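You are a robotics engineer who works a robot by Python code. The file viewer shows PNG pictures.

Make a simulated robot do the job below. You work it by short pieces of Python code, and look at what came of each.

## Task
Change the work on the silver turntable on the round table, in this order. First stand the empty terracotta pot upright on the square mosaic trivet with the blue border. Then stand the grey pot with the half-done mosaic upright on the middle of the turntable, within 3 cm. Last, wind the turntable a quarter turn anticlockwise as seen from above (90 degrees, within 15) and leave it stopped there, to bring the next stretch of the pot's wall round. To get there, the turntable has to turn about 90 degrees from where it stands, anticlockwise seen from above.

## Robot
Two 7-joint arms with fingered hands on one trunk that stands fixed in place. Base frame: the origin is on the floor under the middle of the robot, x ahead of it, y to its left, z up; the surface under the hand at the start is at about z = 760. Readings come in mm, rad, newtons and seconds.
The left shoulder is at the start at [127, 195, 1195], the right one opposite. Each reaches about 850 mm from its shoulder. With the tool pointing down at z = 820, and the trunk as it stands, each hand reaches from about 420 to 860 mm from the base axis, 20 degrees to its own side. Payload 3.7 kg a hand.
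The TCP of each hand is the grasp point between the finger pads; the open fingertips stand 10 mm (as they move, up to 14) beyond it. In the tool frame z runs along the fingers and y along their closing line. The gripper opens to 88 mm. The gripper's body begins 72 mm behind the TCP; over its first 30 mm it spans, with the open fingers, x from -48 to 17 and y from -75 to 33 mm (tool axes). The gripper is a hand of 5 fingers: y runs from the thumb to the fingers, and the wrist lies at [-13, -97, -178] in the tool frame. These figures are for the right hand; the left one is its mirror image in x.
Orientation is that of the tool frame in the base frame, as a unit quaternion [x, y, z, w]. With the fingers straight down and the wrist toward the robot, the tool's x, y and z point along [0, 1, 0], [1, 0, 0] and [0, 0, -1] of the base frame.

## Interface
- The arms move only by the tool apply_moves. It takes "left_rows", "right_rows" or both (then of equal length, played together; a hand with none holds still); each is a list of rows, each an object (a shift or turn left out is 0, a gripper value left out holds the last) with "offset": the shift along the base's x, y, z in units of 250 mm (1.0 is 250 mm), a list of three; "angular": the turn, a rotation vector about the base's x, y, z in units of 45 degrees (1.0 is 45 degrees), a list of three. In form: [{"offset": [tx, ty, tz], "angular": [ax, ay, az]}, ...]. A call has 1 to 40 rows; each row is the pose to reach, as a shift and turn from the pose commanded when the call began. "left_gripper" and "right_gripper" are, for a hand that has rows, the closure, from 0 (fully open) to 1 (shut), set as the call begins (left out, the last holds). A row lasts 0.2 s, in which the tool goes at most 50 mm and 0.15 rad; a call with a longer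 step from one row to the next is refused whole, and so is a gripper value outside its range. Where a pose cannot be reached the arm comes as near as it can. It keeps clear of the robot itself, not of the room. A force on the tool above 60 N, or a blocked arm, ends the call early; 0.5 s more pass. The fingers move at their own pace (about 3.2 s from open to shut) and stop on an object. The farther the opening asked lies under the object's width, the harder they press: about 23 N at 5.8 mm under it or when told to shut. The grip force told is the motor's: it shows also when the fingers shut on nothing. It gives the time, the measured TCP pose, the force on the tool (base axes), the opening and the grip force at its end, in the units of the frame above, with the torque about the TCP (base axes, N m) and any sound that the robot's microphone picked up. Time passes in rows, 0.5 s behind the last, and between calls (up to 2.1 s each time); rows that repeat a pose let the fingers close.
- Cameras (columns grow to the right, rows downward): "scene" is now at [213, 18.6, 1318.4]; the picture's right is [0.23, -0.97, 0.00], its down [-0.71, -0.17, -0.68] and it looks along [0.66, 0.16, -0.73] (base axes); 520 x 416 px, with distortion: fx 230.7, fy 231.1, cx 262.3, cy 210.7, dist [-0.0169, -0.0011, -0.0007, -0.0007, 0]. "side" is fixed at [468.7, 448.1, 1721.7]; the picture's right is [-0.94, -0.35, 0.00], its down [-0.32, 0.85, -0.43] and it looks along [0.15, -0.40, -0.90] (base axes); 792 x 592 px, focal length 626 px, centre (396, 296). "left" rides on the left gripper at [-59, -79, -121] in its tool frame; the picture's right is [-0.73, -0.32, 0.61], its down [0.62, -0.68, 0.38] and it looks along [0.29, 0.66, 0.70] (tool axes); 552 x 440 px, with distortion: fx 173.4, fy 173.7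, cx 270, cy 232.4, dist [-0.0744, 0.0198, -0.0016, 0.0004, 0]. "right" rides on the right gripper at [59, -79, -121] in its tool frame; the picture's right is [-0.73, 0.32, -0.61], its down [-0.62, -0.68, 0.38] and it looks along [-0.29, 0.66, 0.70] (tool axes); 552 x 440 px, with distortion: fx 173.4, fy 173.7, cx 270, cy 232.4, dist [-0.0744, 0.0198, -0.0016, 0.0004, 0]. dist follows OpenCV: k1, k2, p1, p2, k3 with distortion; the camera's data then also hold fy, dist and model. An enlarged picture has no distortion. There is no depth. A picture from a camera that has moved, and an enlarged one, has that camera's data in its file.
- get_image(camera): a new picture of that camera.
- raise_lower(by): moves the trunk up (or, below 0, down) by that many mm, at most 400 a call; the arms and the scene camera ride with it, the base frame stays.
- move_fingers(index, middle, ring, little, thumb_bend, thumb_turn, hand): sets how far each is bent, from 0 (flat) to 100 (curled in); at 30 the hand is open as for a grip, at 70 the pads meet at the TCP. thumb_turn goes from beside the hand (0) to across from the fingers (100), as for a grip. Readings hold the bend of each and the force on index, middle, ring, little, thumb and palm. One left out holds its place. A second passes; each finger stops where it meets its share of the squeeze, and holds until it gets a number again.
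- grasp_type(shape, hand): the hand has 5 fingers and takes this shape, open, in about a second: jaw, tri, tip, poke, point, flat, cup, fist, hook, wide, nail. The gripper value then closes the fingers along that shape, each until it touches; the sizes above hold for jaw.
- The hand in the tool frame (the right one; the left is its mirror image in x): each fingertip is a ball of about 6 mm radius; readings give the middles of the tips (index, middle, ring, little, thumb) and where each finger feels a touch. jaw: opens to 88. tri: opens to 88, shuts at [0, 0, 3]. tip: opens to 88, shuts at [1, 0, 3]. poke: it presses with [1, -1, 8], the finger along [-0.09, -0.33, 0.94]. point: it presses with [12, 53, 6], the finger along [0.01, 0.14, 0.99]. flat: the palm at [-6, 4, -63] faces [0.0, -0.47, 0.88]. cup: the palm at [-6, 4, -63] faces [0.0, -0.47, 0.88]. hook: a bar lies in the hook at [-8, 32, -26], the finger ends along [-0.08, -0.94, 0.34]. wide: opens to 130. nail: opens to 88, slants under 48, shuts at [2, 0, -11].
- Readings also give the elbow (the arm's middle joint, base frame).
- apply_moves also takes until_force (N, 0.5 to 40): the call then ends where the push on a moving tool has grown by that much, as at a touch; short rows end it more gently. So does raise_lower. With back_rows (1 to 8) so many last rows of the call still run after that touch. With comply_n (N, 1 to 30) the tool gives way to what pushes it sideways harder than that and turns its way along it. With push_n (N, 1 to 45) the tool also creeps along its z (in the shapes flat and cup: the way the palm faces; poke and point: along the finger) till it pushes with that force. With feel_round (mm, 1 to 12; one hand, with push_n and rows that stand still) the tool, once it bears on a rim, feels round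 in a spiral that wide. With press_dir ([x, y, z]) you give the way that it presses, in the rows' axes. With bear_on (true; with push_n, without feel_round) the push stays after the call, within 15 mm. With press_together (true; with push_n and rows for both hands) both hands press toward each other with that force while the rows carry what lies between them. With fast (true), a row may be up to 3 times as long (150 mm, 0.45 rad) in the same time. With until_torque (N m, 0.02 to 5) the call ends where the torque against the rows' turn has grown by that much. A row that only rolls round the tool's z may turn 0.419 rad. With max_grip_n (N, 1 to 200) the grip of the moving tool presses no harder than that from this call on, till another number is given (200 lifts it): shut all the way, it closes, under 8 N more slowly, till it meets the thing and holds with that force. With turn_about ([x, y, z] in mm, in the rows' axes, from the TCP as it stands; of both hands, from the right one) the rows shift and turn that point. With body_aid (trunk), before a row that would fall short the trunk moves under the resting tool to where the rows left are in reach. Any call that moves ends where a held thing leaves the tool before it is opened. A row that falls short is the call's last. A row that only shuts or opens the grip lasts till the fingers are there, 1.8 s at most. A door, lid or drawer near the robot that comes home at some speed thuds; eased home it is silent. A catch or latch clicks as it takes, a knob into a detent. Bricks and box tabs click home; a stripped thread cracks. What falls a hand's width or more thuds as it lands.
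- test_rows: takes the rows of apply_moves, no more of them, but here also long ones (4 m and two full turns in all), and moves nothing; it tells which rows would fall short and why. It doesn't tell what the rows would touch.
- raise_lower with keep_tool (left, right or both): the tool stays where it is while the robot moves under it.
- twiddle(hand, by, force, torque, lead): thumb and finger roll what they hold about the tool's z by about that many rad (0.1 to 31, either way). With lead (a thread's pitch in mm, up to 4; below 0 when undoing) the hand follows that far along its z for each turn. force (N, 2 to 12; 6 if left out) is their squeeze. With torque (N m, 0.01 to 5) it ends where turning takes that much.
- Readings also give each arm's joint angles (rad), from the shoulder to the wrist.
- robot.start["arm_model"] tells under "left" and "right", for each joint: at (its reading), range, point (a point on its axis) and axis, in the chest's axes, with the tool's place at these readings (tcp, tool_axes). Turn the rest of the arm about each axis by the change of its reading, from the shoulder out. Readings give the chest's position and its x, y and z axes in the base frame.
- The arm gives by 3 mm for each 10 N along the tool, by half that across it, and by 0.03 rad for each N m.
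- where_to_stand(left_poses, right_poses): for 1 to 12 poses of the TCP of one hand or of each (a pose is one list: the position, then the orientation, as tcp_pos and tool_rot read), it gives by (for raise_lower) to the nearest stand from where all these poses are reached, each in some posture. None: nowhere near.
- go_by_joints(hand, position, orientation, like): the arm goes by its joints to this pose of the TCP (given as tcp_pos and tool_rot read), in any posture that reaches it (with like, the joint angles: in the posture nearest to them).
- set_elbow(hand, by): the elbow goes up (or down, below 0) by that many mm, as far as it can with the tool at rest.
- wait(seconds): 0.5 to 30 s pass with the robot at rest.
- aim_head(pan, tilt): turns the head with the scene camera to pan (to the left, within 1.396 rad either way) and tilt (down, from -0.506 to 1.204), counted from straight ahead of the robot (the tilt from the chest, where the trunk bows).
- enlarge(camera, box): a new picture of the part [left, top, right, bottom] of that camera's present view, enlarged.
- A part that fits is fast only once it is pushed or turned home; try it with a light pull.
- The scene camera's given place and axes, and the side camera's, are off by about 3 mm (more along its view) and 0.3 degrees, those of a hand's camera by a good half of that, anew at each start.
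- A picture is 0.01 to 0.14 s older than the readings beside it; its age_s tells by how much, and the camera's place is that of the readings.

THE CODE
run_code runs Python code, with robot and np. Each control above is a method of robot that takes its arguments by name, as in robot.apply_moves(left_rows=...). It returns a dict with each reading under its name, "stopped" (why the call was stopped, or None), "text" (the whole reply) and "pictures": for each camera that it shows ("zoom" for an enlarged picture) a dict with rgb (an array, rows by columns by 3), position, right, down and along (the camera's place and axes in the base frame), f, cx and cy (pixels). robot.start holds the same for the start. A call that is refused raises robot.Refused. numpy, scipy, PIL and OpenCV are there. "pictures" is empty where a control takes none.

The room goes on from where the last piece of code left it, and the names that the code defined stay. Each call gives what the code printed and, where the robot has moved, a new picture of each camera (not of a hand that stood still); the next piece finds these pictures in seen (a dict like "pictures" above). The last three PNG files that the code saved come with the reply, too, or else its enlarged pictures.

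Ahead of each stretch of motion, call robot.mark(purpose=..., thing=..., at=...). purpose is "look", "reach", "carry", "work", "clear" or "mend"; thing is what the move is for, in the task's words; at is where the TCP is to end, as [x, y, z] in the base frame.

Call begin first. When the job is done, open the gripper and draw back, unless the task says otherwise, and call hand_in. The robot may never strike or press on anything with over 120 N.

Request:
begin()

```text
The code runs in /workdir/runs/start0.
t: 0.0
left_tcp_pos: [508.5, 314.3, 1083.9]
left_tool_rot: [0.707, 0.708, -0.001, 0.001]
left_contact_force: [0.3, -0.5, 0.2]
left_wrist_torque: [-0.04, -0.03, -0.02]
left_grip_width: 87.7
left_finger_force: 0.0
left_shape: jaw
left_bend: [30.0, 30.0, 30.0, 30.0, 30.0, 97.0]
left_finger forces: [0.1, 0.0, 0.1, 0.0, 0.0, 0.0]
left_fingertips: [[-5.3, 48.8, 2.2], [9.4, 49.5, 2.9], [23.4, 49.5, -0.5], [36.5, 48.7, -16.6], [-0.3, -49.5, 1.1]]
left_joint angles: [0.771, 0.977, 0.023, 2.286, 1.03, -1.85, 0.59]
left_elbow: [242.8, 471.6, 1049.0]
right_tcp_pos: [475.9, -138.9, 1053.5]
right_tool_rot: [0.707, 0.707, 0.0, -0.001]
right_contact_force: [0.2, 0.2, -0.3]
right_wrist_torque: [-0.01, 0.0, -0.01]
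right_grip_width: 87.7
right_finger_force: 0.1
right_shape: jaw
right_bend: [30.0, 30.0, 30.0, 30.0, 30.0, 97.0]
right_finger forces: [0.0, 0.0, 0.1, 0.0, 0.1, 0.1]
right_fingertips: [[6.1, 49.4, 1.5], [-9.2, 50.0, 2.6], [-23.4, 50.1, 0.1], [-35.8, 48.0, -15.2], [0.0, -50.3, 1.1]]
right_joint angles: [1.431, 0.887, -0.981, 2.506, -2.178, 1.85, -1.805]
right_elbow: [347.2, -437.5, 1122.4]
trunk travel left (down, up): [-215.0, 201.0]
chest position: [106.3, 0.6, 1200.3]
chest axes: [[0.9663, 0.0004, -0.2575], [-0.0004, 1.0, 0.0], [0.2575, 0.0001, 0.9663]]
head pan, tilt: [0.236, 0.82]
at 0 s; pictures: scene, right, left, side
```

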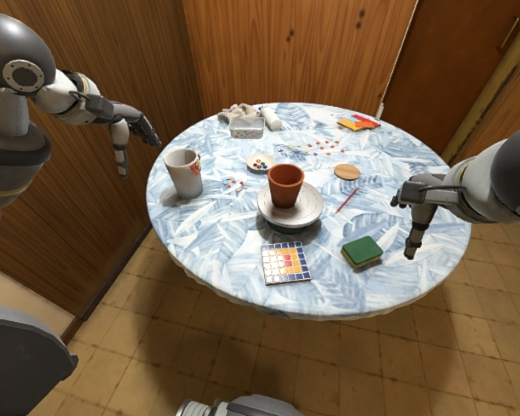

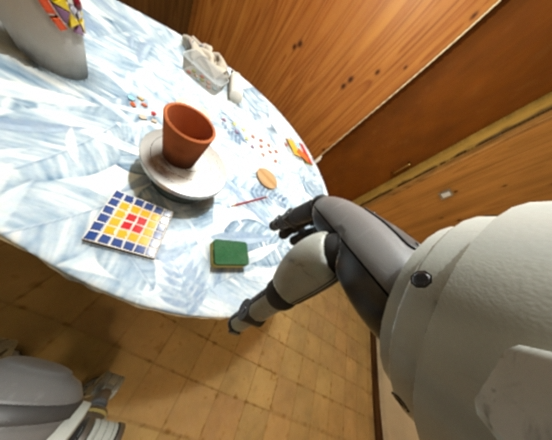

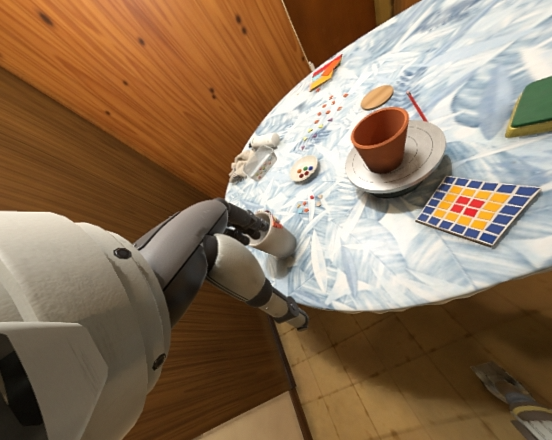

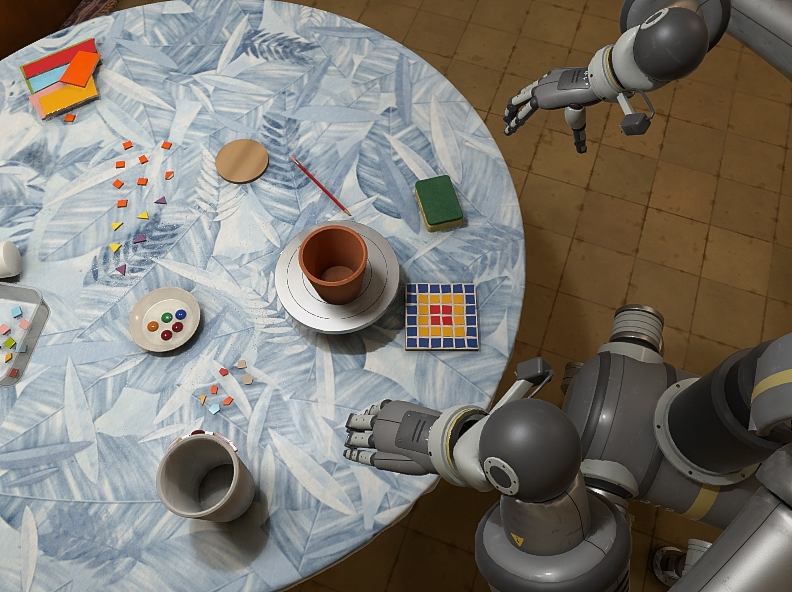

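```python
import numpy as np, cv2
from PIL import Image
print(robot.start.keys())
for k,v in robot.start['pictures'].items():
    print(k,{a:b for a,b in v.items() if a!='rgb'})
print(robot.start['arm_model'])
Z={}
def zoom(cam,box,name):
    r=robot.enlarge(camera=cam,box=box)
    p=r['pictures']['zoom']
    Z[name]=p
    Image.fromarray(p['rgb']).save(name+'.png')
    print(name,p['rgb'].shape,{a:b for a,b in p.items() if a!='rgb'})
zoom('side',[260,200,500,380],'s1')
zoom('side',[130,400,290,560],'s2')
zoom('scene',[240,150,340,240],'c1')
```

```text
dict_keys(['stopped', 'text', 't', 'left_tcp_pos', 'left_tool_rot', 'left_contact_force', 'left_wrist_torque', 'left_grip_width', 'left_finger_force', 'left_shape', 'left_bend', 'left_finger forces', 'left_fingertips', 'left_joint angles', 'left_elbow', 'right_tcp_pos', 'right_tool_rot', 'right_contact_force', 'right_wrist_torque', 'right_grip_width', 'right_finger_force', 'right_shape', 'right_bend', 'right_finger forces', 'right_fingertips', 'right_joint angles', 'right_elbow', 'trunk travel left (down, up)', 'chest position', 'chest axes', 'head pan, tilt', 'pictures', 'arm_model'])
scene {'position': array([ 213. ,   18.6, 1318.4]), 'right': array([ 0.2333, -0.9724,  0.    ]), 'down': array([-0.7113, -0.1706, -0.6818]), 'along': array([ 0.663 ,  0.159 , -0.7315]), 'f': 230.7, 'cx': 262.3, 'cy': 210.7, 'fy': 231.1, 'dist': array([-0.0169, -0.0011, -0.0007, -0.0007,  0.    ]), 'model': 'radial', 'age_s': 0.02}
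right {'position': array([ 396.7,  -77.6, 1174.7]), 'right': array([ 0.3223, -0.7264,  0.6069]), 'down': array([-0.6815, -0.6231, -0.3839]), 'along': array([ 0.6571, -0.2899, -0.6958]), 'f': 173.4, 'cx': 270.0, 'cy': 232.4, 'fy': 173.7, 'dist': array([-0.0744,  0.0198, -0.0016,  0.0004,  0.    ]), 'model': 'radial', 'age_s': 0.036}
left {'position': array([ 429.3,  254.8, 1204.9]), 'right': array([-0.3217, -0.7258, -0.6081]), 'down': array([-0.6814,  0.6233, -0.3836]), 'along': array([ 0.6574,  0.291 , -0.6951]), 'f': 173.4, 'cx': 270.0, 'cy': 232.4, 'fy': 173.7, 'dist': array([-0.0744,  0.0198, -0.0016,  0.0004,  0.    ]), 'model': 'radial', 'age_s': 0.025}
side {'position': array([ 468.7,  448.1, 1721.7]), 'right': array([-0.9372, -0.3488,  0.    ]), 'down': array([-0.3152,  0.8469, -0.4283]), 'along': array([ 0.1494, -0.4014, -0.9037]), 'f': 626.4, 'cx': 396.0, 'cy': 296.0, 'age_s': 0.097}
{'left': {'at': [0.77126, 0.97686, 0.02234, 2.28621, 1.02974, -1.85075, 0.58905], 'range': [[-1.15192, 2.96706], [-0.40143, 2.56563], [-2.56563, 2.56563], [0.03491, 2.51327], [-2.86234, 2.86234], [-2.00713, 2.00713], [-3.00197, 3.00197]], 'point': [[20.0, 125.0, 0.0], [20.0, 195.0, 0.0], [58.9, 277.7, -40.1], [170.9, 471.2, -112.2], [220.7, 437.7, -28.8], [278.3, 326.1, 138.2], [321.6, 326.1, 104.3]], 'axis': [[0.0, -1.0, 0.0], [0.717, 0.0, 0.697], [-0.3901, -0.8288, 0.4012], [0.5936, -0.5595, -0.5785], [-0.2756, 0.5341, -0.7992], [-0.3425, -0.8314, -0.4376], [-0.7871, -0.0004, 0.6168]], 'slides': [False, False, False, False, False, False, False], 'tcp': [417.7, 313.6, -8.7], 'tool_axes': [[-0.0003, 1.0, 0.0003], [0.9663, 0.0002, 0.2575], [0.2575, 0.0003, -0.9663]]}, 'right': {'at': [1.431, 0.88698, -0.98018, 2.50629, -2.17747, 1.8497, -1.80397], 'range': [[-1.15192, 2.96706], [-0.40143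, 2.56563], [-2.56563, 2.56563], [0.03491, 2.51327], [-2.86234, 2.86234], [-2.00713, 2.00713], [-3.00197, 3.00197]], 'point': [[20.0, -125.0, 0.0], [20.0, -195.0, 0.0], [82.5, -272.4, -8.8], [249.7, -437.2, -15.5], [270.3, -346.4, 28.0], [253.8, -151.0, 100.1], [297.1, -151.0, 66.1]], 'axis': [[0.0, -1.0, 0.0], [-0.1394, 0.0, -0.9902], [0.6256, -0.7751, -0.0881], [-0.3116, -0.3518, 0.8827], [-0.0791, 0.9353, 0.3449], [-0.6003, 0.2315, -0.7656], [0.7869, -0.0002, -0.6171]], 'slides': [False, False, False, False, False, False, False], 'tcp': [393.1, -138.5, -46.9], 'tool_axes': [[0.0004, 1.0, 0.0002], [0.9664, -0.0005, 0.2571], [0.2571, 0.0001, -0.9664]]}}
s1 (592, 792, 3) {'position': array([ 468.7,  448.1, 1721.7]), 'right': array([-0.9372, -0.3488,  0.    ]), 'down': array([-0.3152,  0.8469, -0.4283]), 'along': array([ 0.1494, -0.4014, -0.9037]), 'f': 2060.2, 'cx': 448.6, 'cy': 315.7, 'age_s': 0.097}
s2 (592, 792, 3) {'position': array([ 468.7,  448.1, 1721.7]), 'right': array([-0.9372, -0.3488,  0.    ]), 'down': array([-0.3152,  0.8469, -0.4283]), 'along': array([ 0.1494, -0.4014, -0.9037]), 'f': 2317.7, 'cx': 1084.2, 'cy': -384.8, 'age_s': 0.097}
c1 (417, 520, 3) {'position': array([ 213. ,   18.6, 1318.4]), 'right': array([ 0.2333, -0.9724,  0.    ]), 'down': array([-0.7113, -0.1706, -0.6818]), 'along': array([ 0.663 ,  0.159 , -0.7315]), 'f': 1068.4, 'cx': 130.9, 'cy': 281.2, 'age_s': 0.02}
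at 0 s; pictures: s1.png, s2.png, c1.png
```

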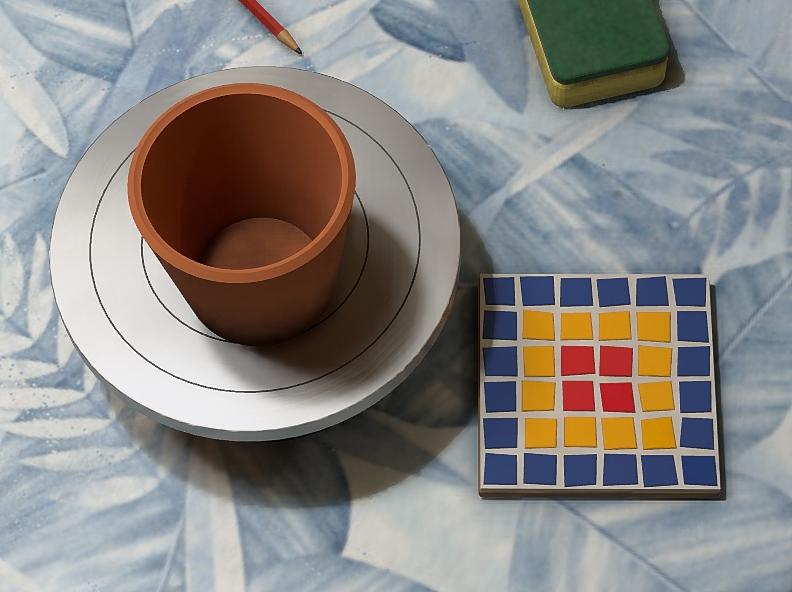

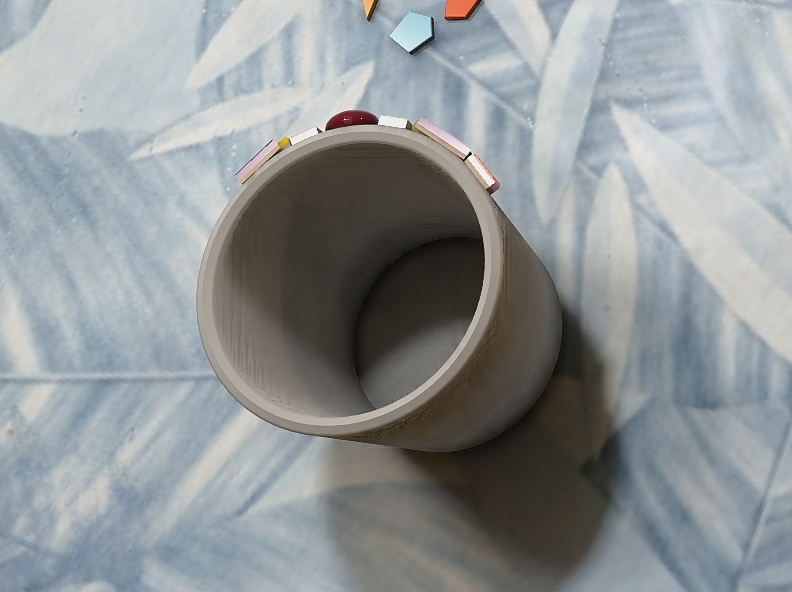

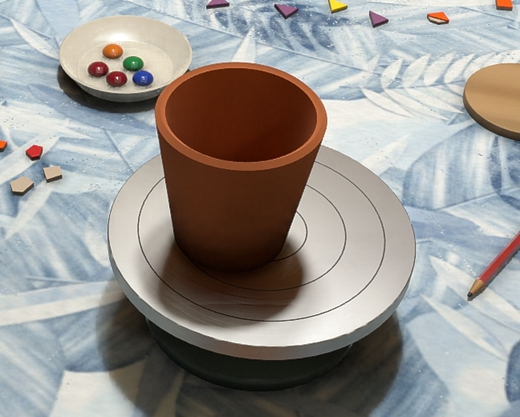

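```python
zoom('scene',[150,135,230,210],'c2')
zoom('scene',[245,225,330,295],'c3')
zoom('right',[120,85,260,215],'r1')
```

```text
c2 (417, 520, 3) {'position': array([ 213. ,   18.6, 1318.4]), 'right': array([ 0.2333, -0.9724,  0.    ]), 'down': array([-0.7113, -0.1706, -0.6818]), 'along': array([ 0.663 ,  0.159 , -0.7315]), 'f': 1280.7, 'cx': 662.7, 'cy': 421.0, 'age_s': 0.02}
c3 (417, 520, 3) {'position': array([ 213. ,   18.6, 1318.4]), 'right': array([ 0.2333, -0.9724,  0.    ]), 'down': array([-0.7113, -0.1706, -0.6818]), 'along': array([ 0.663 ,  0.159 , -0.7315]), 'f': 1369.3, 'cx': 109.3, 'cy': -84.7, 'age_s': 0.02}
r1 (443, 552, 3) {'position': array([ 396.7,  -77.6, 1174.7]), 'right': array([ 0.3223, -0.7264,  0.6069]), 'down': array([-0.6815, -0.6231, -0.3839]), 'along': array([ 0.6571, -0.2899, -0.6958]), 'f': 549.1, 'cx': 546.4, 'cy': 497.7, 'age_s': 0.036}
at 0 s; pictures: c2.png, c3.png, r1.png
```

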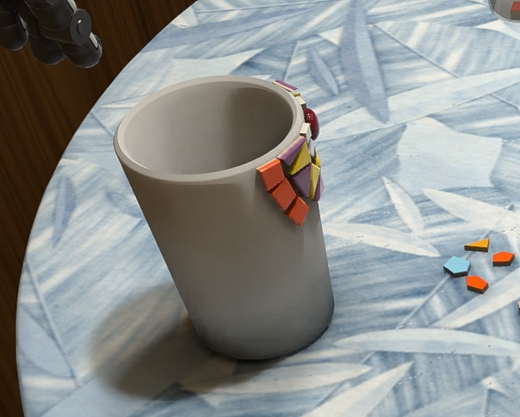

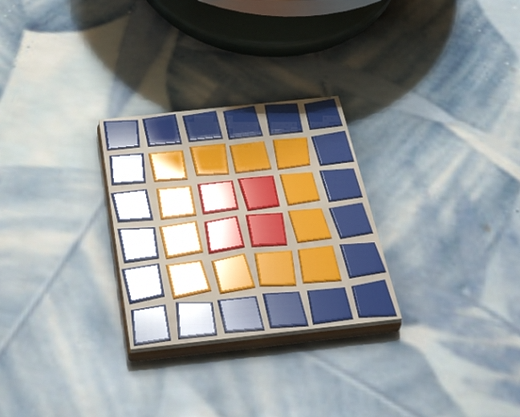

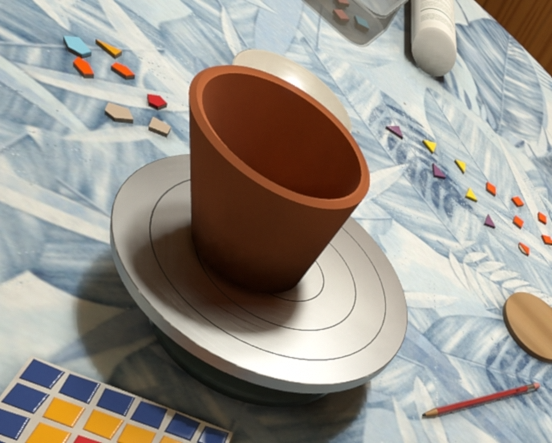

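```python
zoom('left',[330,90,470,210],'l1')
zoom('left',[220,180,330,290],'l2')
zoom('right',[0,0,130,110],'r2')
```

```text
l1 (443, 552, 3) {'position': array([ 429.3,  254.8, 1204.9]), 'right': array([-0.3217, -0.7258, -0.6081]), 'down': array([-0.6814,  0.6233, -0.3836]), 'along': array([ 0.6574,  0.291 , -0.6951]), 'f': 597.3, 'cx': -197.4, 'cy': 520.4, 'age_s': 0.025}
l2 (443, 552, 3) {'position': array([ 429.3,  254.8, 1204.9]), 'right': array([-0.3217, -0.7258, -0.6081]), 'down': array([-0.6814,  0.6233, -0.3836]), 'along': array([ 0.6574,  0.291 , -0.6951]), 'f': 688.0, 'cx': 255.5, 'cy': 210.3, 'age_s': 0.025}
r2 (443, 552, 3) {'position': array([ 396.7,  -77.6, 1174.7]), 'right': array([ 0.3223, -0.7264,  0.6069]), 'down': array([-0.6815, -0.6231, -0.3839]), 'along': array([ 0.6571, -0.2899, -0.6958]), 'f': 650.3, 'cx': 1079.4, 'cy': 915.0, 'age_s': 0.036}
at 0 s; pictures: l1.png, l2.png, r2.png
```

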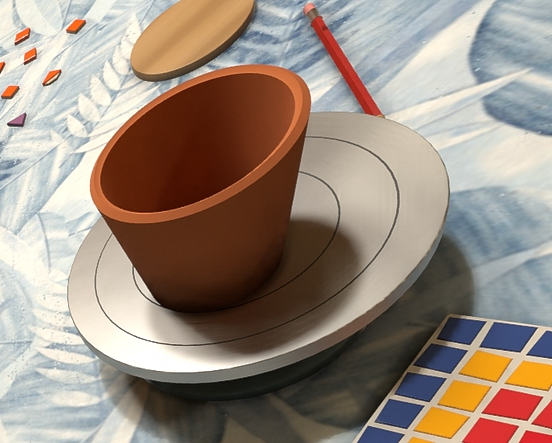

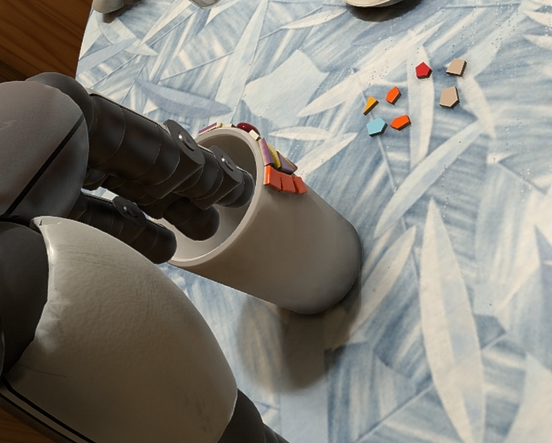

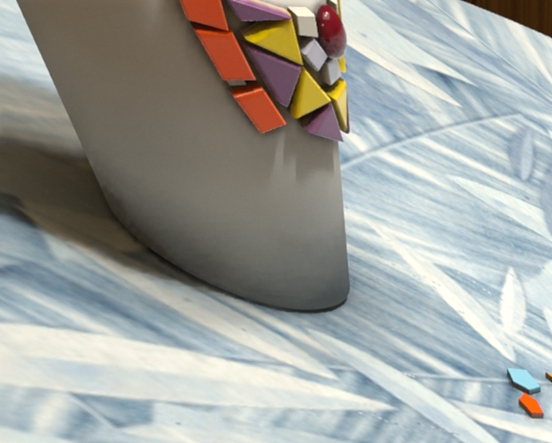

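```python
from scipy.optimize import least_squares
def ray(p,u,v):
    d=p['along']+p['right']*(u-p['cx'])/p['f']+p['down']*(v-p['cy'])/p.get('fy',p['f'])
    return np.array(p['position'],float),d/np.linalg.norm(d)
def onz(p,u,v,z):
    o,d=ray(p,u,v); return o+d*(z-o[2])/d[2]
def proj(p,X):
    X=np.atleast_2d(X)-p['position']
    z=X@p['along']; x=X@p['right']/z; y=X@p['down']/z
    if 'dist' in p and p['dist'] is not None:
        k1,k2,p1,p2,k3=p['dist']; r2=x*x+y*y; s=1+k1*r2+k2*r2**2+k3*r2**3
        x,y=x*s+2*p1*x*y+p2*(r2+2*x*x), y*s+p1*(r2+2*y*y)+2*p2*x*y
    return np.c_[x*p['f']+p['cx'],y*p.get('fy',p['f'])+p['cy']]
def tri(obs):
    A=np.zeros((3,3));b=np.zeros(3)
    for n,u,v in obs:
        o,d=ray(Z[n],u,v);M=np.eye(3)-np.outer(d,d);A+=M;b+=M@o
    X=np.linalg.solve(A,b)
    res=[np.linalg.norm(np.cross(X-ray(Z[n],u,v)[0],ray(Z[n],u,v)[1])) for n,u,v in obs]
    return X.round(1),np.round(res,1)
# trivet corners
print(tri([('s1',480,274),('c3',338,97)]))
print(tri([('s1',709,276),('c3',401,322)]))
print(tri([('s1',720,488),('c3',129,352)]))
print(tri([('s1',479,487),('c3',101,121)]))
print('pencil tip',tri([('s1',302,53),('c1',469,297),('r1',422,416)]))
print('blue pent',tri([('s2',412,31),('c2',457,265),('l2',376,126),('r1',77,44)]))
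def fitc(pts,x0):
    def f(x):
        r=[]
        for n,L in pts.items():
            for u,v in L:
                P=onz(Z[n],u,v,x[2]); r.append(np.hypot(P[0]-x[0],P[1]-x[1])-x[3])
        return r
    s=least_squares(f,x0); return s.x.round(1),np.round(s.fun,1)
tt={'s1':[(50,250),(255,67),(461,250),(255,432),(100,130),(400,118),(110,374),(400,373)],
    'c1':[(108,235),(416,245),(265,347),(370,170),(160,313),(370,315)],
    'r1':[(111,220),(407,310),(310,385),(170,156),(200,340)],
    'l1':[(68,300),(450,185),(340,112),(180,372),(340,320)]}
print('tt',fitc(tt,[650,50,820,100]))
tp={'s1':[(128,185),(243,83),(355,180),(240,283)],'c1':[(155,113),(327,117),(240,62),(240,171)],'r1':[(190,95),(369,182),(230,66),(330,209)],'l1':[(91,190),(311,95),(260,65),(140,223)]}
print('tp',fitc(tp,[650,50,920,50]))
gp={'s2':[(197,300),(505,255),(370,125),(330,437)],'c2':[(113,145),(200,185),(225,75),(303,115)]}
print('gp',fitc(gp,[650,350,920,50]))
```

```text
(array([6.178e+02, 1.000e-01, 7.727e+02]), array([1.6, 1.6]))
(array([507.1, -40.2, 772.6]), array([1.4, 1.4]))
(array([467. ,  69.5, 773.4]), array([1.9, 1.9]))
(array([578.4, 109.1, 771.1]), array([1.5, 1.5]))
pencil tip (array([756. , -95.1, 766.7]), array([1.7, 2.1, 0.9]))
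blue pent (array([823.1, 304.8, 767.8]), array([1. , 3.7, 2.1, 1.3]))
tt (array([716.5,  53. , 838.6,  98.3]), array([-0.7,  2.1,  2.2, -0.6,  2.7,  1.3, -4.6,  0.4,  0.8,  0.4,  4.6,
       -3.5,  3. , -0.7,  0.7,  1. ,  1.4,  1.1, -3.4,  2.5, -2.7, -2.2,
        0.3, -6.3]))
tp (array([705.7,  72. , 935.3,  49.5]), array([-0.7,  3. ,  0.7, -2.4, -0.3,  0.1, -2.2,  3.4, -0.9,  0.6,  2.4,
       -1.8,  1.8, -2.6, -0.8, -0.2]))
gp (array([751.3, 409.7, 902.6,  52.8]), array([ 0.5, -0.9,  1. , -1.9,  0.7,  1.9,  0.8, -2.1]))
at 0 s; pictures: none, as the robot has not moved
```

```python
zoom('scene',[375,155,485,270],'h1')
zoom('side',[490,20,690,170],'h2')
zoom('scene',[60,80,180,190],'h3')
```

```text
h1 (417, 520, 3) {'position': array([ 213. ,   18.6, 1318.4]), 'right': array([ 0.2333, -0.9724,  0.    ]), 'down': array([-0.7113, -0.1706, -0.6818]), 'along': array([ 0.663 ,  0.159 , -0.7315]), 'f': 821.7, 'cx': -347.2, 'cy': 201.4, 'age_s': 0.02}
h2 (592, 792, 3) {'position': array([ 468.7,  448.1, 1721.7]), 'right': array([-0.9372, -0.3488,  0.    ]), 'down': array([-0.3152,  0.8469, -0.4283]), 'along': array([ 0.1494, -0.4014, -0.9037]), 'f': 2472.2, 'cx': -369.7, 'cy': 1089.3, 'age_s': 0.097}
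h3 (417, 520, 3) {'position': array([ 213. ,   18.6, 1318.4]), 'right': array([ 0.2333, -0.9724,  0.    ]), 'down': array([-0.7113, -0.1706, -0.6818]), 'along': array([ 0.663 ,  0.159 , -0.7315]), 'f': 858.6, 'cx': 796.4, 'cy': 494.1, 'age_s': 0.02}
at 0 s; pictures: h1.png, h2.png, h3.png
```

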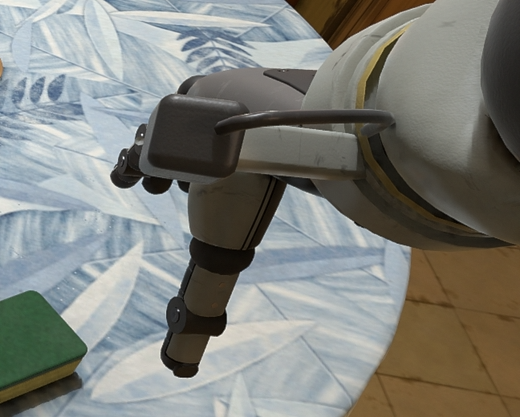

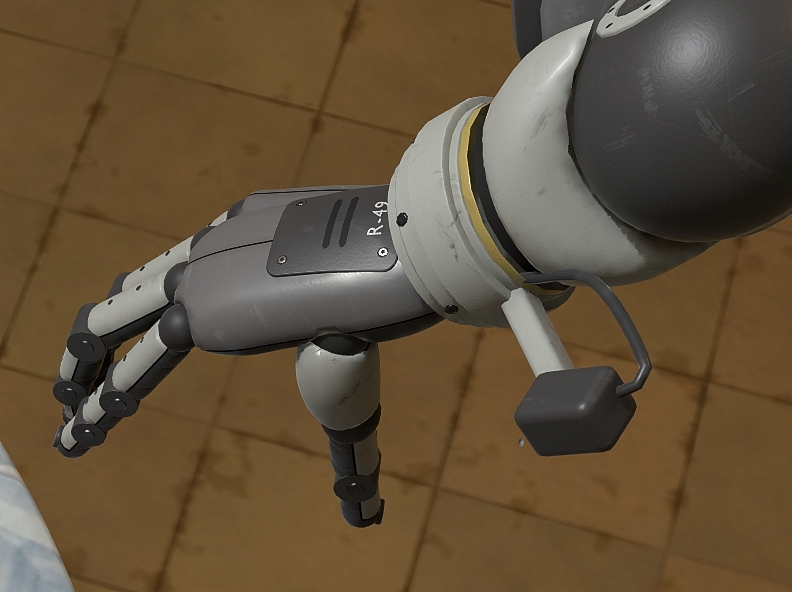

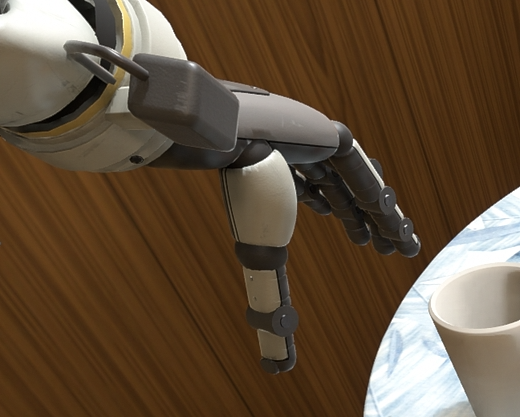

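```python
from scipy.spatial.transform import Rotation as R, Slerp
S=robot.start
def tool_plane(p,u,v,hand,x):
    o,d=ray(p,u,v); Rm=R.from_quat(S[hand+'_tool_rot']).as_matrix(); t=np.array(S[hand+'_tcp_pos'])
    o=Rm.T@(o-t); d=Rm.T@d
    return (o+d*(x-o[0])/d[0]).round(1)
for n,(u,v,x) in dict(knuckle=(340,137,-10),pip=(380,198,-8),dip=(400,229,-7),tip=(411,247,-5),tbase=(258,160,0),tm=(262,255,0),tip2=(272,318,0),ttip=(276,364,0)).items():
    print(n,tool_plane(Z['h3'],u,v,'left',x))
for n,(u,v,x) in dict(knuckle=(178,327,10),pip=(120,395,8),dip=(92,425,7),tip=(70,443,6),tbase=(338,350,0),tm=(352,420,0),tip2=(357,480,0),ttip=(362,510,0)).items():
    print(n,tool_plane(Z['h2'],u,v,'right',x))
print(proj(Z['h2'],np.array(S['right_tcp_pos'])+R.from_quat(S['right_tool_rot']).apply(S['right_fingertips'])))
print(proj(Z['h3'],np.array(S['left_tcp_pos'])+R.from_quat(S['left_tool_rot']).apply(S['left_fingertips'])))
print(proj(Z['h1'],np.array(S['right_tcp_pos'])+R.from_quat(S['right_tool_rot']).apply(S['right_fingertips'])))
zoom('side',[330,380,470,490],'h4')
print(proj(Z['h4'],np.array(S['left_tcp_pos'])+R.from_quat(S['left_tool_rot']).apply(S['left_fingertips'])))
def circ(c,z,r,n=120):
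    a=np.linspace(0,2*np.pi,n); return np.c_[c[0]+r*np.cos(a),c[1]+r*np.sin(a),np.full(n,z)]
def overlay(p,curves,name,sc=2):
    im=cv2.resize(np.ascontiguousarray(p['rgb']),None,fx=sc,fy=sc,interpolation=cv2.INTER_CUBIC)
    for C in curves:
        for u,v in proj(p,C):
            if abs(u)<5000 and abs(v)<5000: cv2.circle(im,(int(round(u*sc)),int(round(v*sc))),1,(0,255,0),-1)
    Image.fromarray(im).save(name)
cur=[circ((716.5,53),838.6,98.3),circ((705.7,72),935.3,49.5),circ((705.7,72),838.6,37)]
overlay(Z['s1'],cur,'o1.png');overlay(Z['c1'],cur,'o2.png')
```

```text
knuckle [-10.   24.1 -63. ]
pip [ -8.   36.5 -27.2]
dip [-7.  43.2 -6.7]
tip [-5.  48.7  7. ]
tbase [  0.  -14.4 -69.3]
tm [  0.  -34.7 -37.2]
tip2 [  0.  -45.4 -12.5]
ttip [  0.  -55.2   5.3]
knuckle [ 10.   23.1 -66.3]
pip [  8.   35.5 -27.8]
dip [ 7.  42.1 -9.3]
tip [ 6.  48.   3.4]
tbase [  0.  -26.5 -64.6]
tm [  0.  -38.4 -36.8]
tip2 [  0.  -47.1 -10.7]
ttip [  0.  -52.4   2.6]
[[ 66.92748495 438.49589363]
 [ 77.04551729 407.36105161]
 [ 89.23646003 372.29381023]
 [112.47865097 316.75354377]
 [356.99164188 505.57259508]]
[[408.68429964 238.80548517]
 [384.63355405 235.95873551]
 [358.44886436 226.92779166]
 [323.01803073 196.15564424]
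 [280.4622387  348.75734664]]
[[131.33801755 169.57614491]
 [165.63665922 175.90773316]
 [201.65150911 177.08637732]
 [250.52519918 160.44297237]
 [189.46295224 352.16327566]]
h4 (592, 792, 3) {'position': array([ 468.7,  448.1, 1721.7]), 'right': array([-0.9372, -0.3488,  0.    ]), 'down': array([-0.3152,  0.8469, -0.4283]), 'along': array([ 0.1494, -0.4014, -0.9037]), 'f': 3371.2, 'cx': 374.5, 'cy': -452.1, 'age_s': 0.097}
[[194.60576303 216.64907436]
 [162.91723947 287.87287716]
 [134.1236678  353.49321863]
 [105.35234215 404.41045343]
 [673.67738037 420.79076287]]
at 0 s; pictures: h4.png, o1.png, o2.png
```

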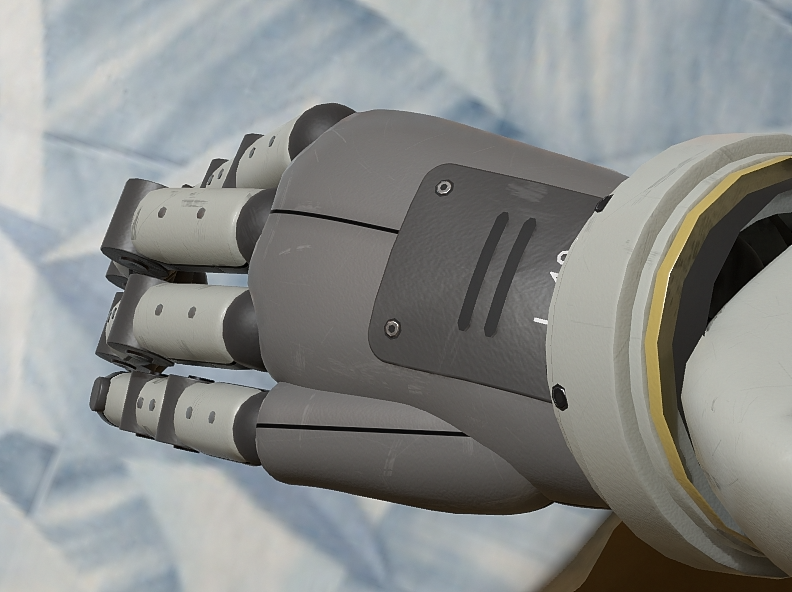

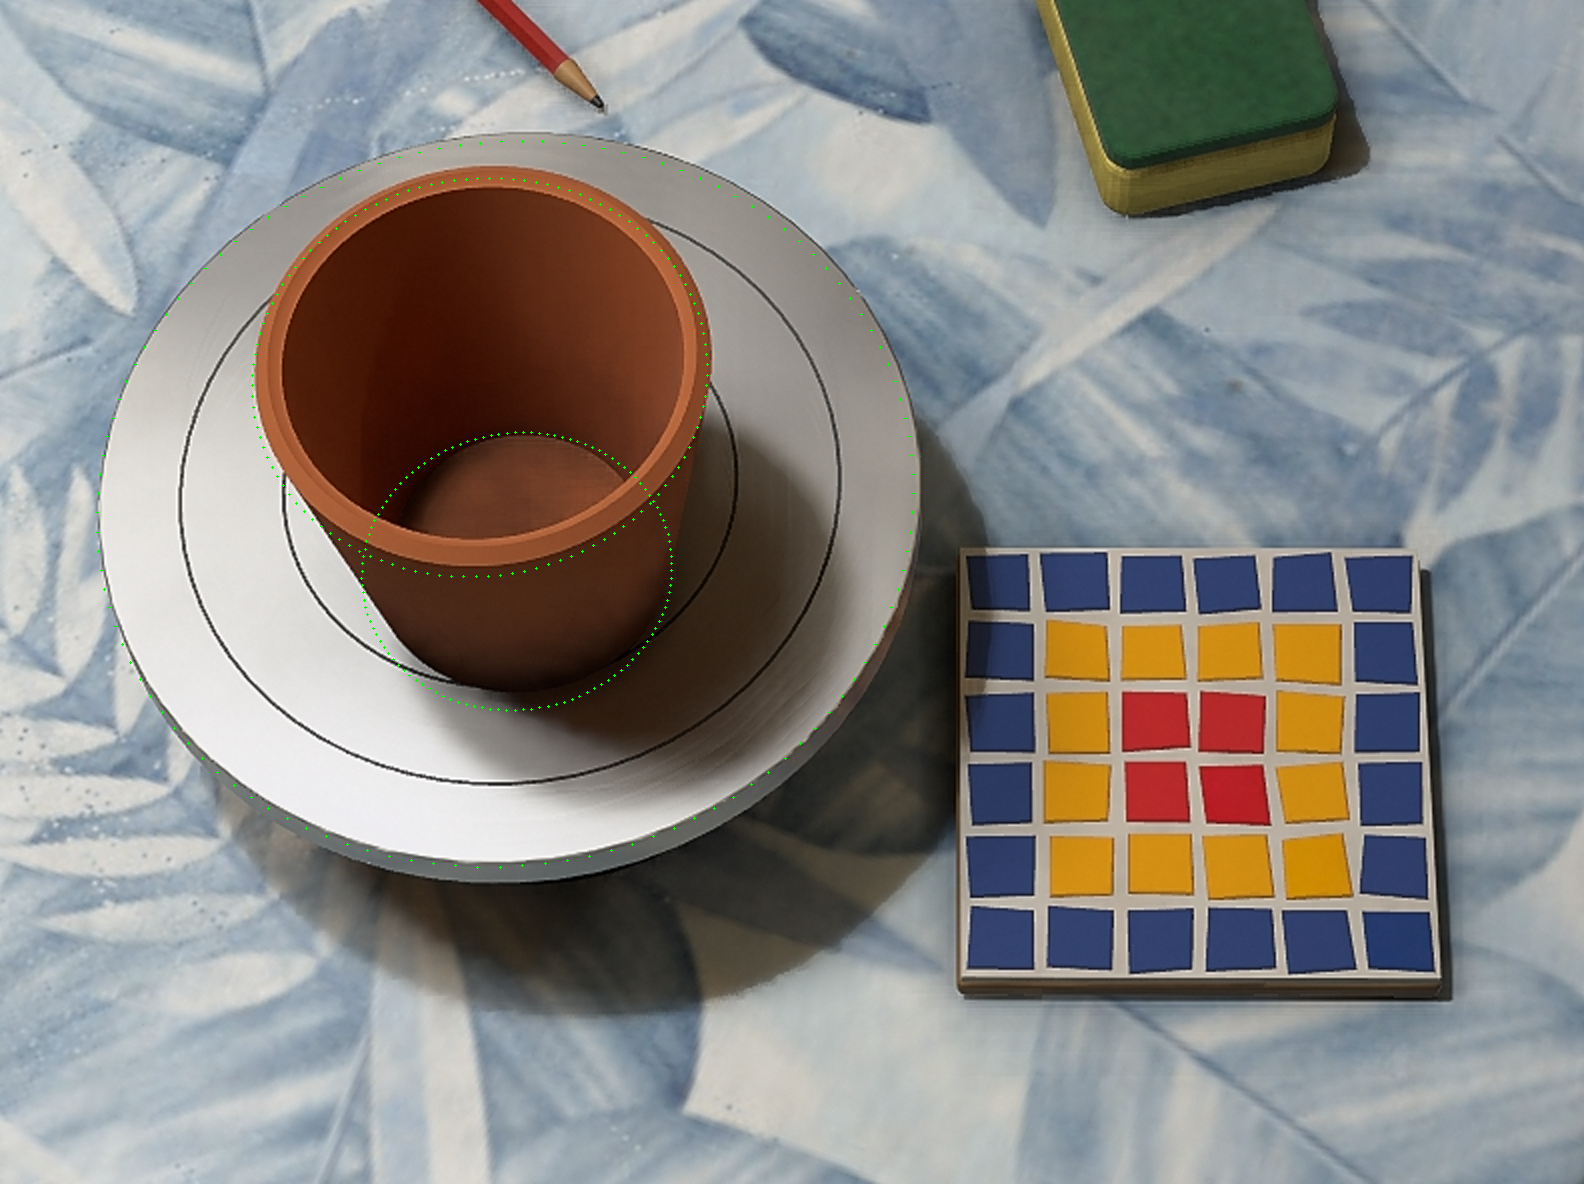

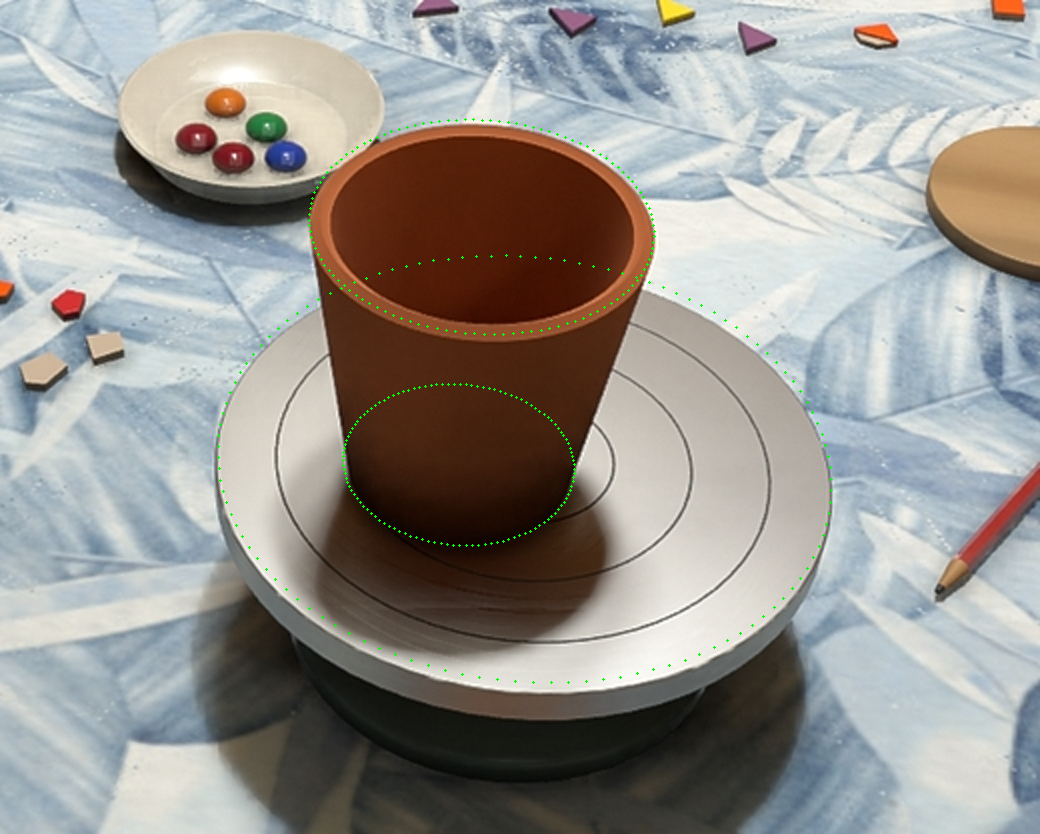

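```python
def zoomq(cam,box,name,n=1):
    acc=[]
    for i in range(n):
        p=robot.enlarge(camera=cam,box=box)['pictures']['zoom']; acc.append(p['rgb'].astype(np.float32))
    p=dict(p); p['avg']=np.mean(acc,0); p['rgb']=p['avg'].round().astype(np.uint8); Z[name]=p
    return p
def rectify(p,c,z,half,res):
    g=np.arange(-half,half,res)
    # top view: up = +x, left = +y
    X,Y=np.meshgrid(c[0]-g,c[1]-g,indexing='ij')
    uv=proj(p,np.c_[X.ravel(),Y.ravel(),np.full(X.size,z)]).astype(np.float32)-0.5
    src=p.get('avg',p['rgb'].astype(np.float32))
    return cv2.remap(src,uv[:,0].reshape(X.shape),uv[:,1].reshape(X.shape),cv2.INTER_CUBIC)
def hp(im,s=6,gain=1500):
    g=np.log(np.clip(im.mean(2),5,255)); h=cv2.GaussianBlur(g,(0,0),0.8)-cv2.GaussianBlur(g,(0,0),s)
    return np.clip(128+gain*h,0,255).astype(np.uint8)
TB_S=[268,218,408,338]; TB_C=[252,160,330,236]
p=zoomq('side',TB_S,'tt_s0',4); q=zoomq('scene',TB_C,'tt_c0',4)
Image.fromarray(p['rgb']).save('a.png')
Image.fromarray(hp(rectify(p,(716.5,52),838,110,0.25),gain=3000)).save('b.png')
Image.fromarray(hp(rectify(q,(716.5,52),838,110,0.25),gain=3000)).save('c.png')
```

```text
at 0 s; pictures: a.png, b.png, c.png
```

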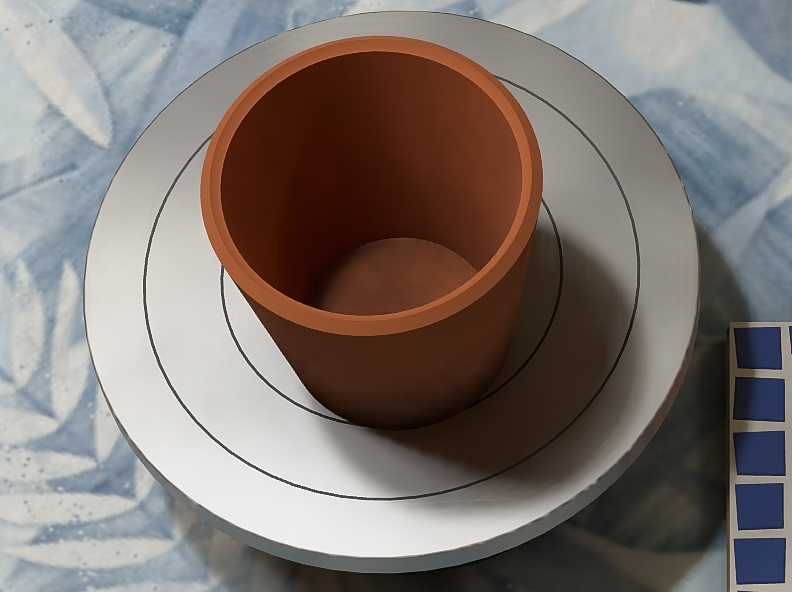

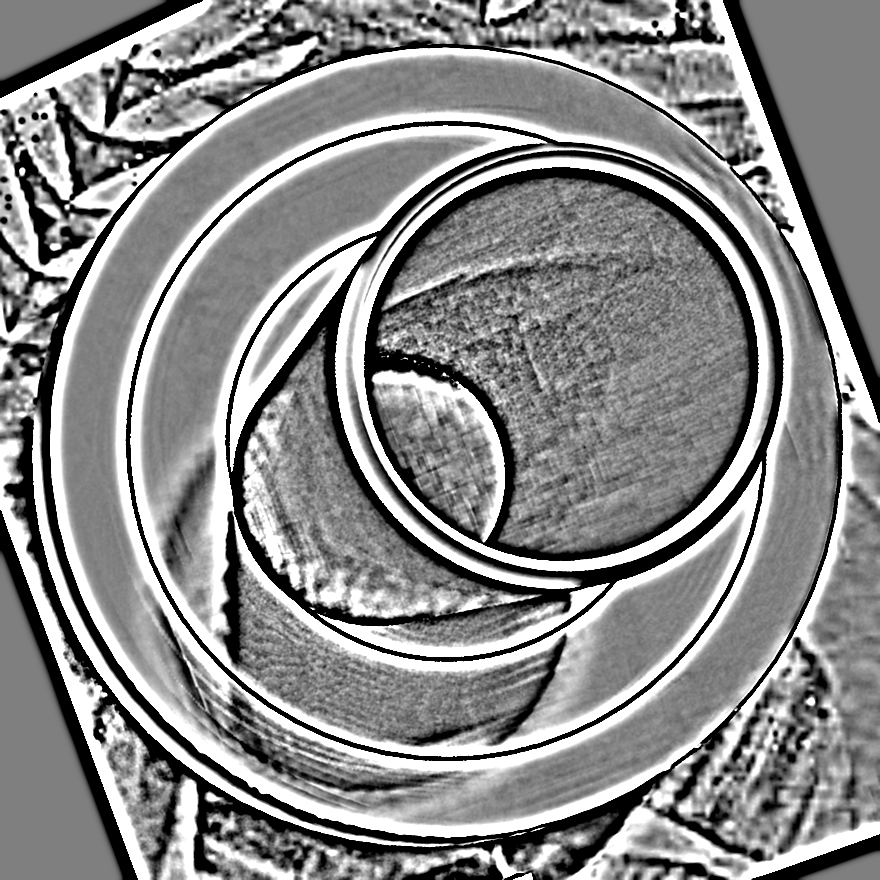

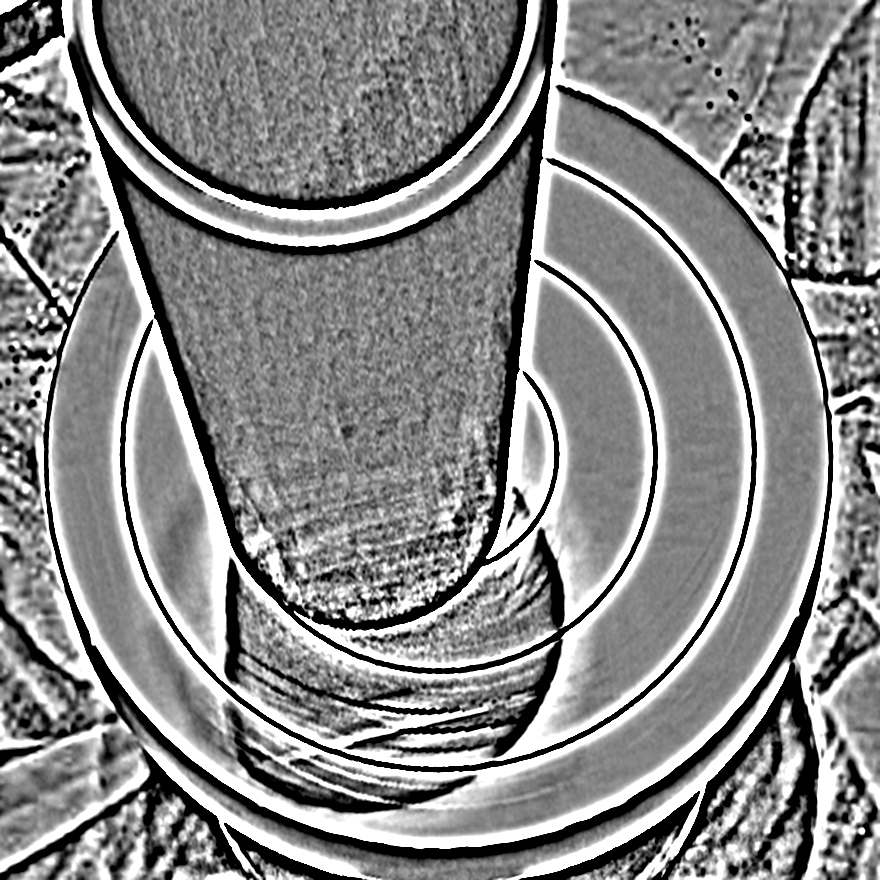

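```python
p=zoomq('side',TB_S,'tt_s0',12); q=zoomq('scene',TB_C,'tt_c0',12)
zoomq('side',[60,120,320,320],'sa');zoomq('side',[280,120,540,320],'sb');zoomq('side',[60,300,330,560],'sc');zoomq('side',[280,280,540,480],'sd')
zoomq('scene',[150,130,280,240],'ca');zoomq('scene',[270,130,400,240],'cb');zoomq('scene',[160,200,290,305],'cc');zoomq('scene',[270,205,400,315],'cd')
zoomq('right',[0,50,160,200],'ra');zoomq('right',[50,160,270,310],'rb');zoomq('right',[180,100,320,230],'rc')
zoomq('left',[280,150,440,300],'la');zoomq('left',[390,90,552,260],'lb');zoomq('left',[290,50,450,180],'lc')
camof={n:{'s':'side','c':'scene','r':'right','l':'left'}[n[0]] for n in Z if n[0] in 'scrl'}
camof.update(tt_s0='side',tt_c0='scene',h1='scene',h2='side',h3='scene',h4='side')
def gray(im):
    g=np.log(np.clip(im[...,0],5,255)).astype(np.float32); return cv2.GaussianBlur(g,(0,0),1.2)-cv2.GaussianBlur(g,(0,0),8)
def inside(p,X,m):
    uv=proj(p,np.array([[X[0]+a,X[1]+b,X[2]] for a in(-m,m) for b in (-m,m)])); h,w=p['rgb'].shape[:2]
    return (uv>2).all() and (uv[:,0]<w-2).all() and (uv[:,1]<h-2).all()
tracks=[];z0=762;res=0.75
for x in range(450,950,30):
  for y in range(-200,520,30):
    X=np.array([x,y,z0]); ref=[n for n in ['sa','sb','sc','sd'] if inside(Z[n],X,22)]
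    if not ref: continue
    T=gray(rectify(Z[ref[0]],X,z0,33,res))[16:-16,16:-16]
    ob=[(ref[0],*proj(Z[ref[0]],X)[0])]
    for grp in (['ca','cb','cc','cd'],['ra','rb','rc'],['la','lb','lc']):
        for n in grp:
            if inside(Z[n],X,28):
                I=gray(rectify(Z[n],X,z0,33,res)); M=cv2.matchTemplate(I,T,cv2.TM_CCOEFF_NORMED)
                i,j=np.unravel_index(M.argmax(),M.shape)
                if M.max()>0.85 and 0<i<32 and 0<j<32:
                    di=0.5*(M[i-1,j]-M[i+1,j])/(M[i-1,j]-2*M[i,j]+M[i+1,j]); dj=0.5*(M[i,j-1]-M[i,j+1])/(M[i,j-1]-2*M[i,j]+M[i,j+1])
                    ob.append((n,*proj(Z[n],X-np.array([(i+di-16)*res,(j+dj-16)*res,0]))[0])); break
    if len(ob)>=2: tracks.append((X,ob))
print(len(tracks),[sum(any(camof[o[0]]==c for o in ob) for X,ob in tracks) for c in ['scene','right','left']])
cams=['side','scene','right','left']
def corr(p,d):
    q=dict(p); Rr=R.from_rotvec(d[3:]); q['position']=p['position']+d[:3]
    for k in('right','down','along'): q[k]=Rr.apply(p[k])
    return q
sig=np.array([[3,3,3,.005,.005,.005]]*2+[[1.7,1.7,1.7,.003,.003,.003]]*2)
def f(x):
    D=x[:24].reshape(4,6)*sig; zt=x[24]
    C={n:corr(Z[n],D[cams.index(camof[n])]) for n in camof}
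    r=list(x[:24])
    for X,ob in tracks:
        P=np.array([onz(C[n],u,v,zt)[:2] for n,u,v in ob]); r+=list(((P-P.mean(0))/0.5).ravel())
    return r
s=least_squares(f,np.r_[np.zeros(24),762],loss='soft_l1')
D=s.x[:24].reshape(4,6)*sig; print(s.x.round(2), np.std(s.fun[24:])*0.5)
DC=dict(zip(cams,D))
```

```text
192 [134, 102, 139]
[ 1.0000e-02 -5.9000e-01 -2.1200e+00  4.0000e-02 -3.4000e-01 -2.0000e-01
  7.4000e-01  9.5000e-01  4.2000e-01 -6.0000e-02 -4.6000e-01 -8.5000e-01
  6.4000e-01  7.8000e-01 -6.2000e-01  1.6000e-01 -2.6000e-01  2.3000e-01
 -1.8700e+00 -1.0400e+00  1.4300e+00 -5.4000e-01  2.6000e-01  2.0000e-02
  7.6739e+02] 0.5646246905822956
at 0 s; pictures: 058_zoom.png, 059_zoom.png, 060_zoom.png
```

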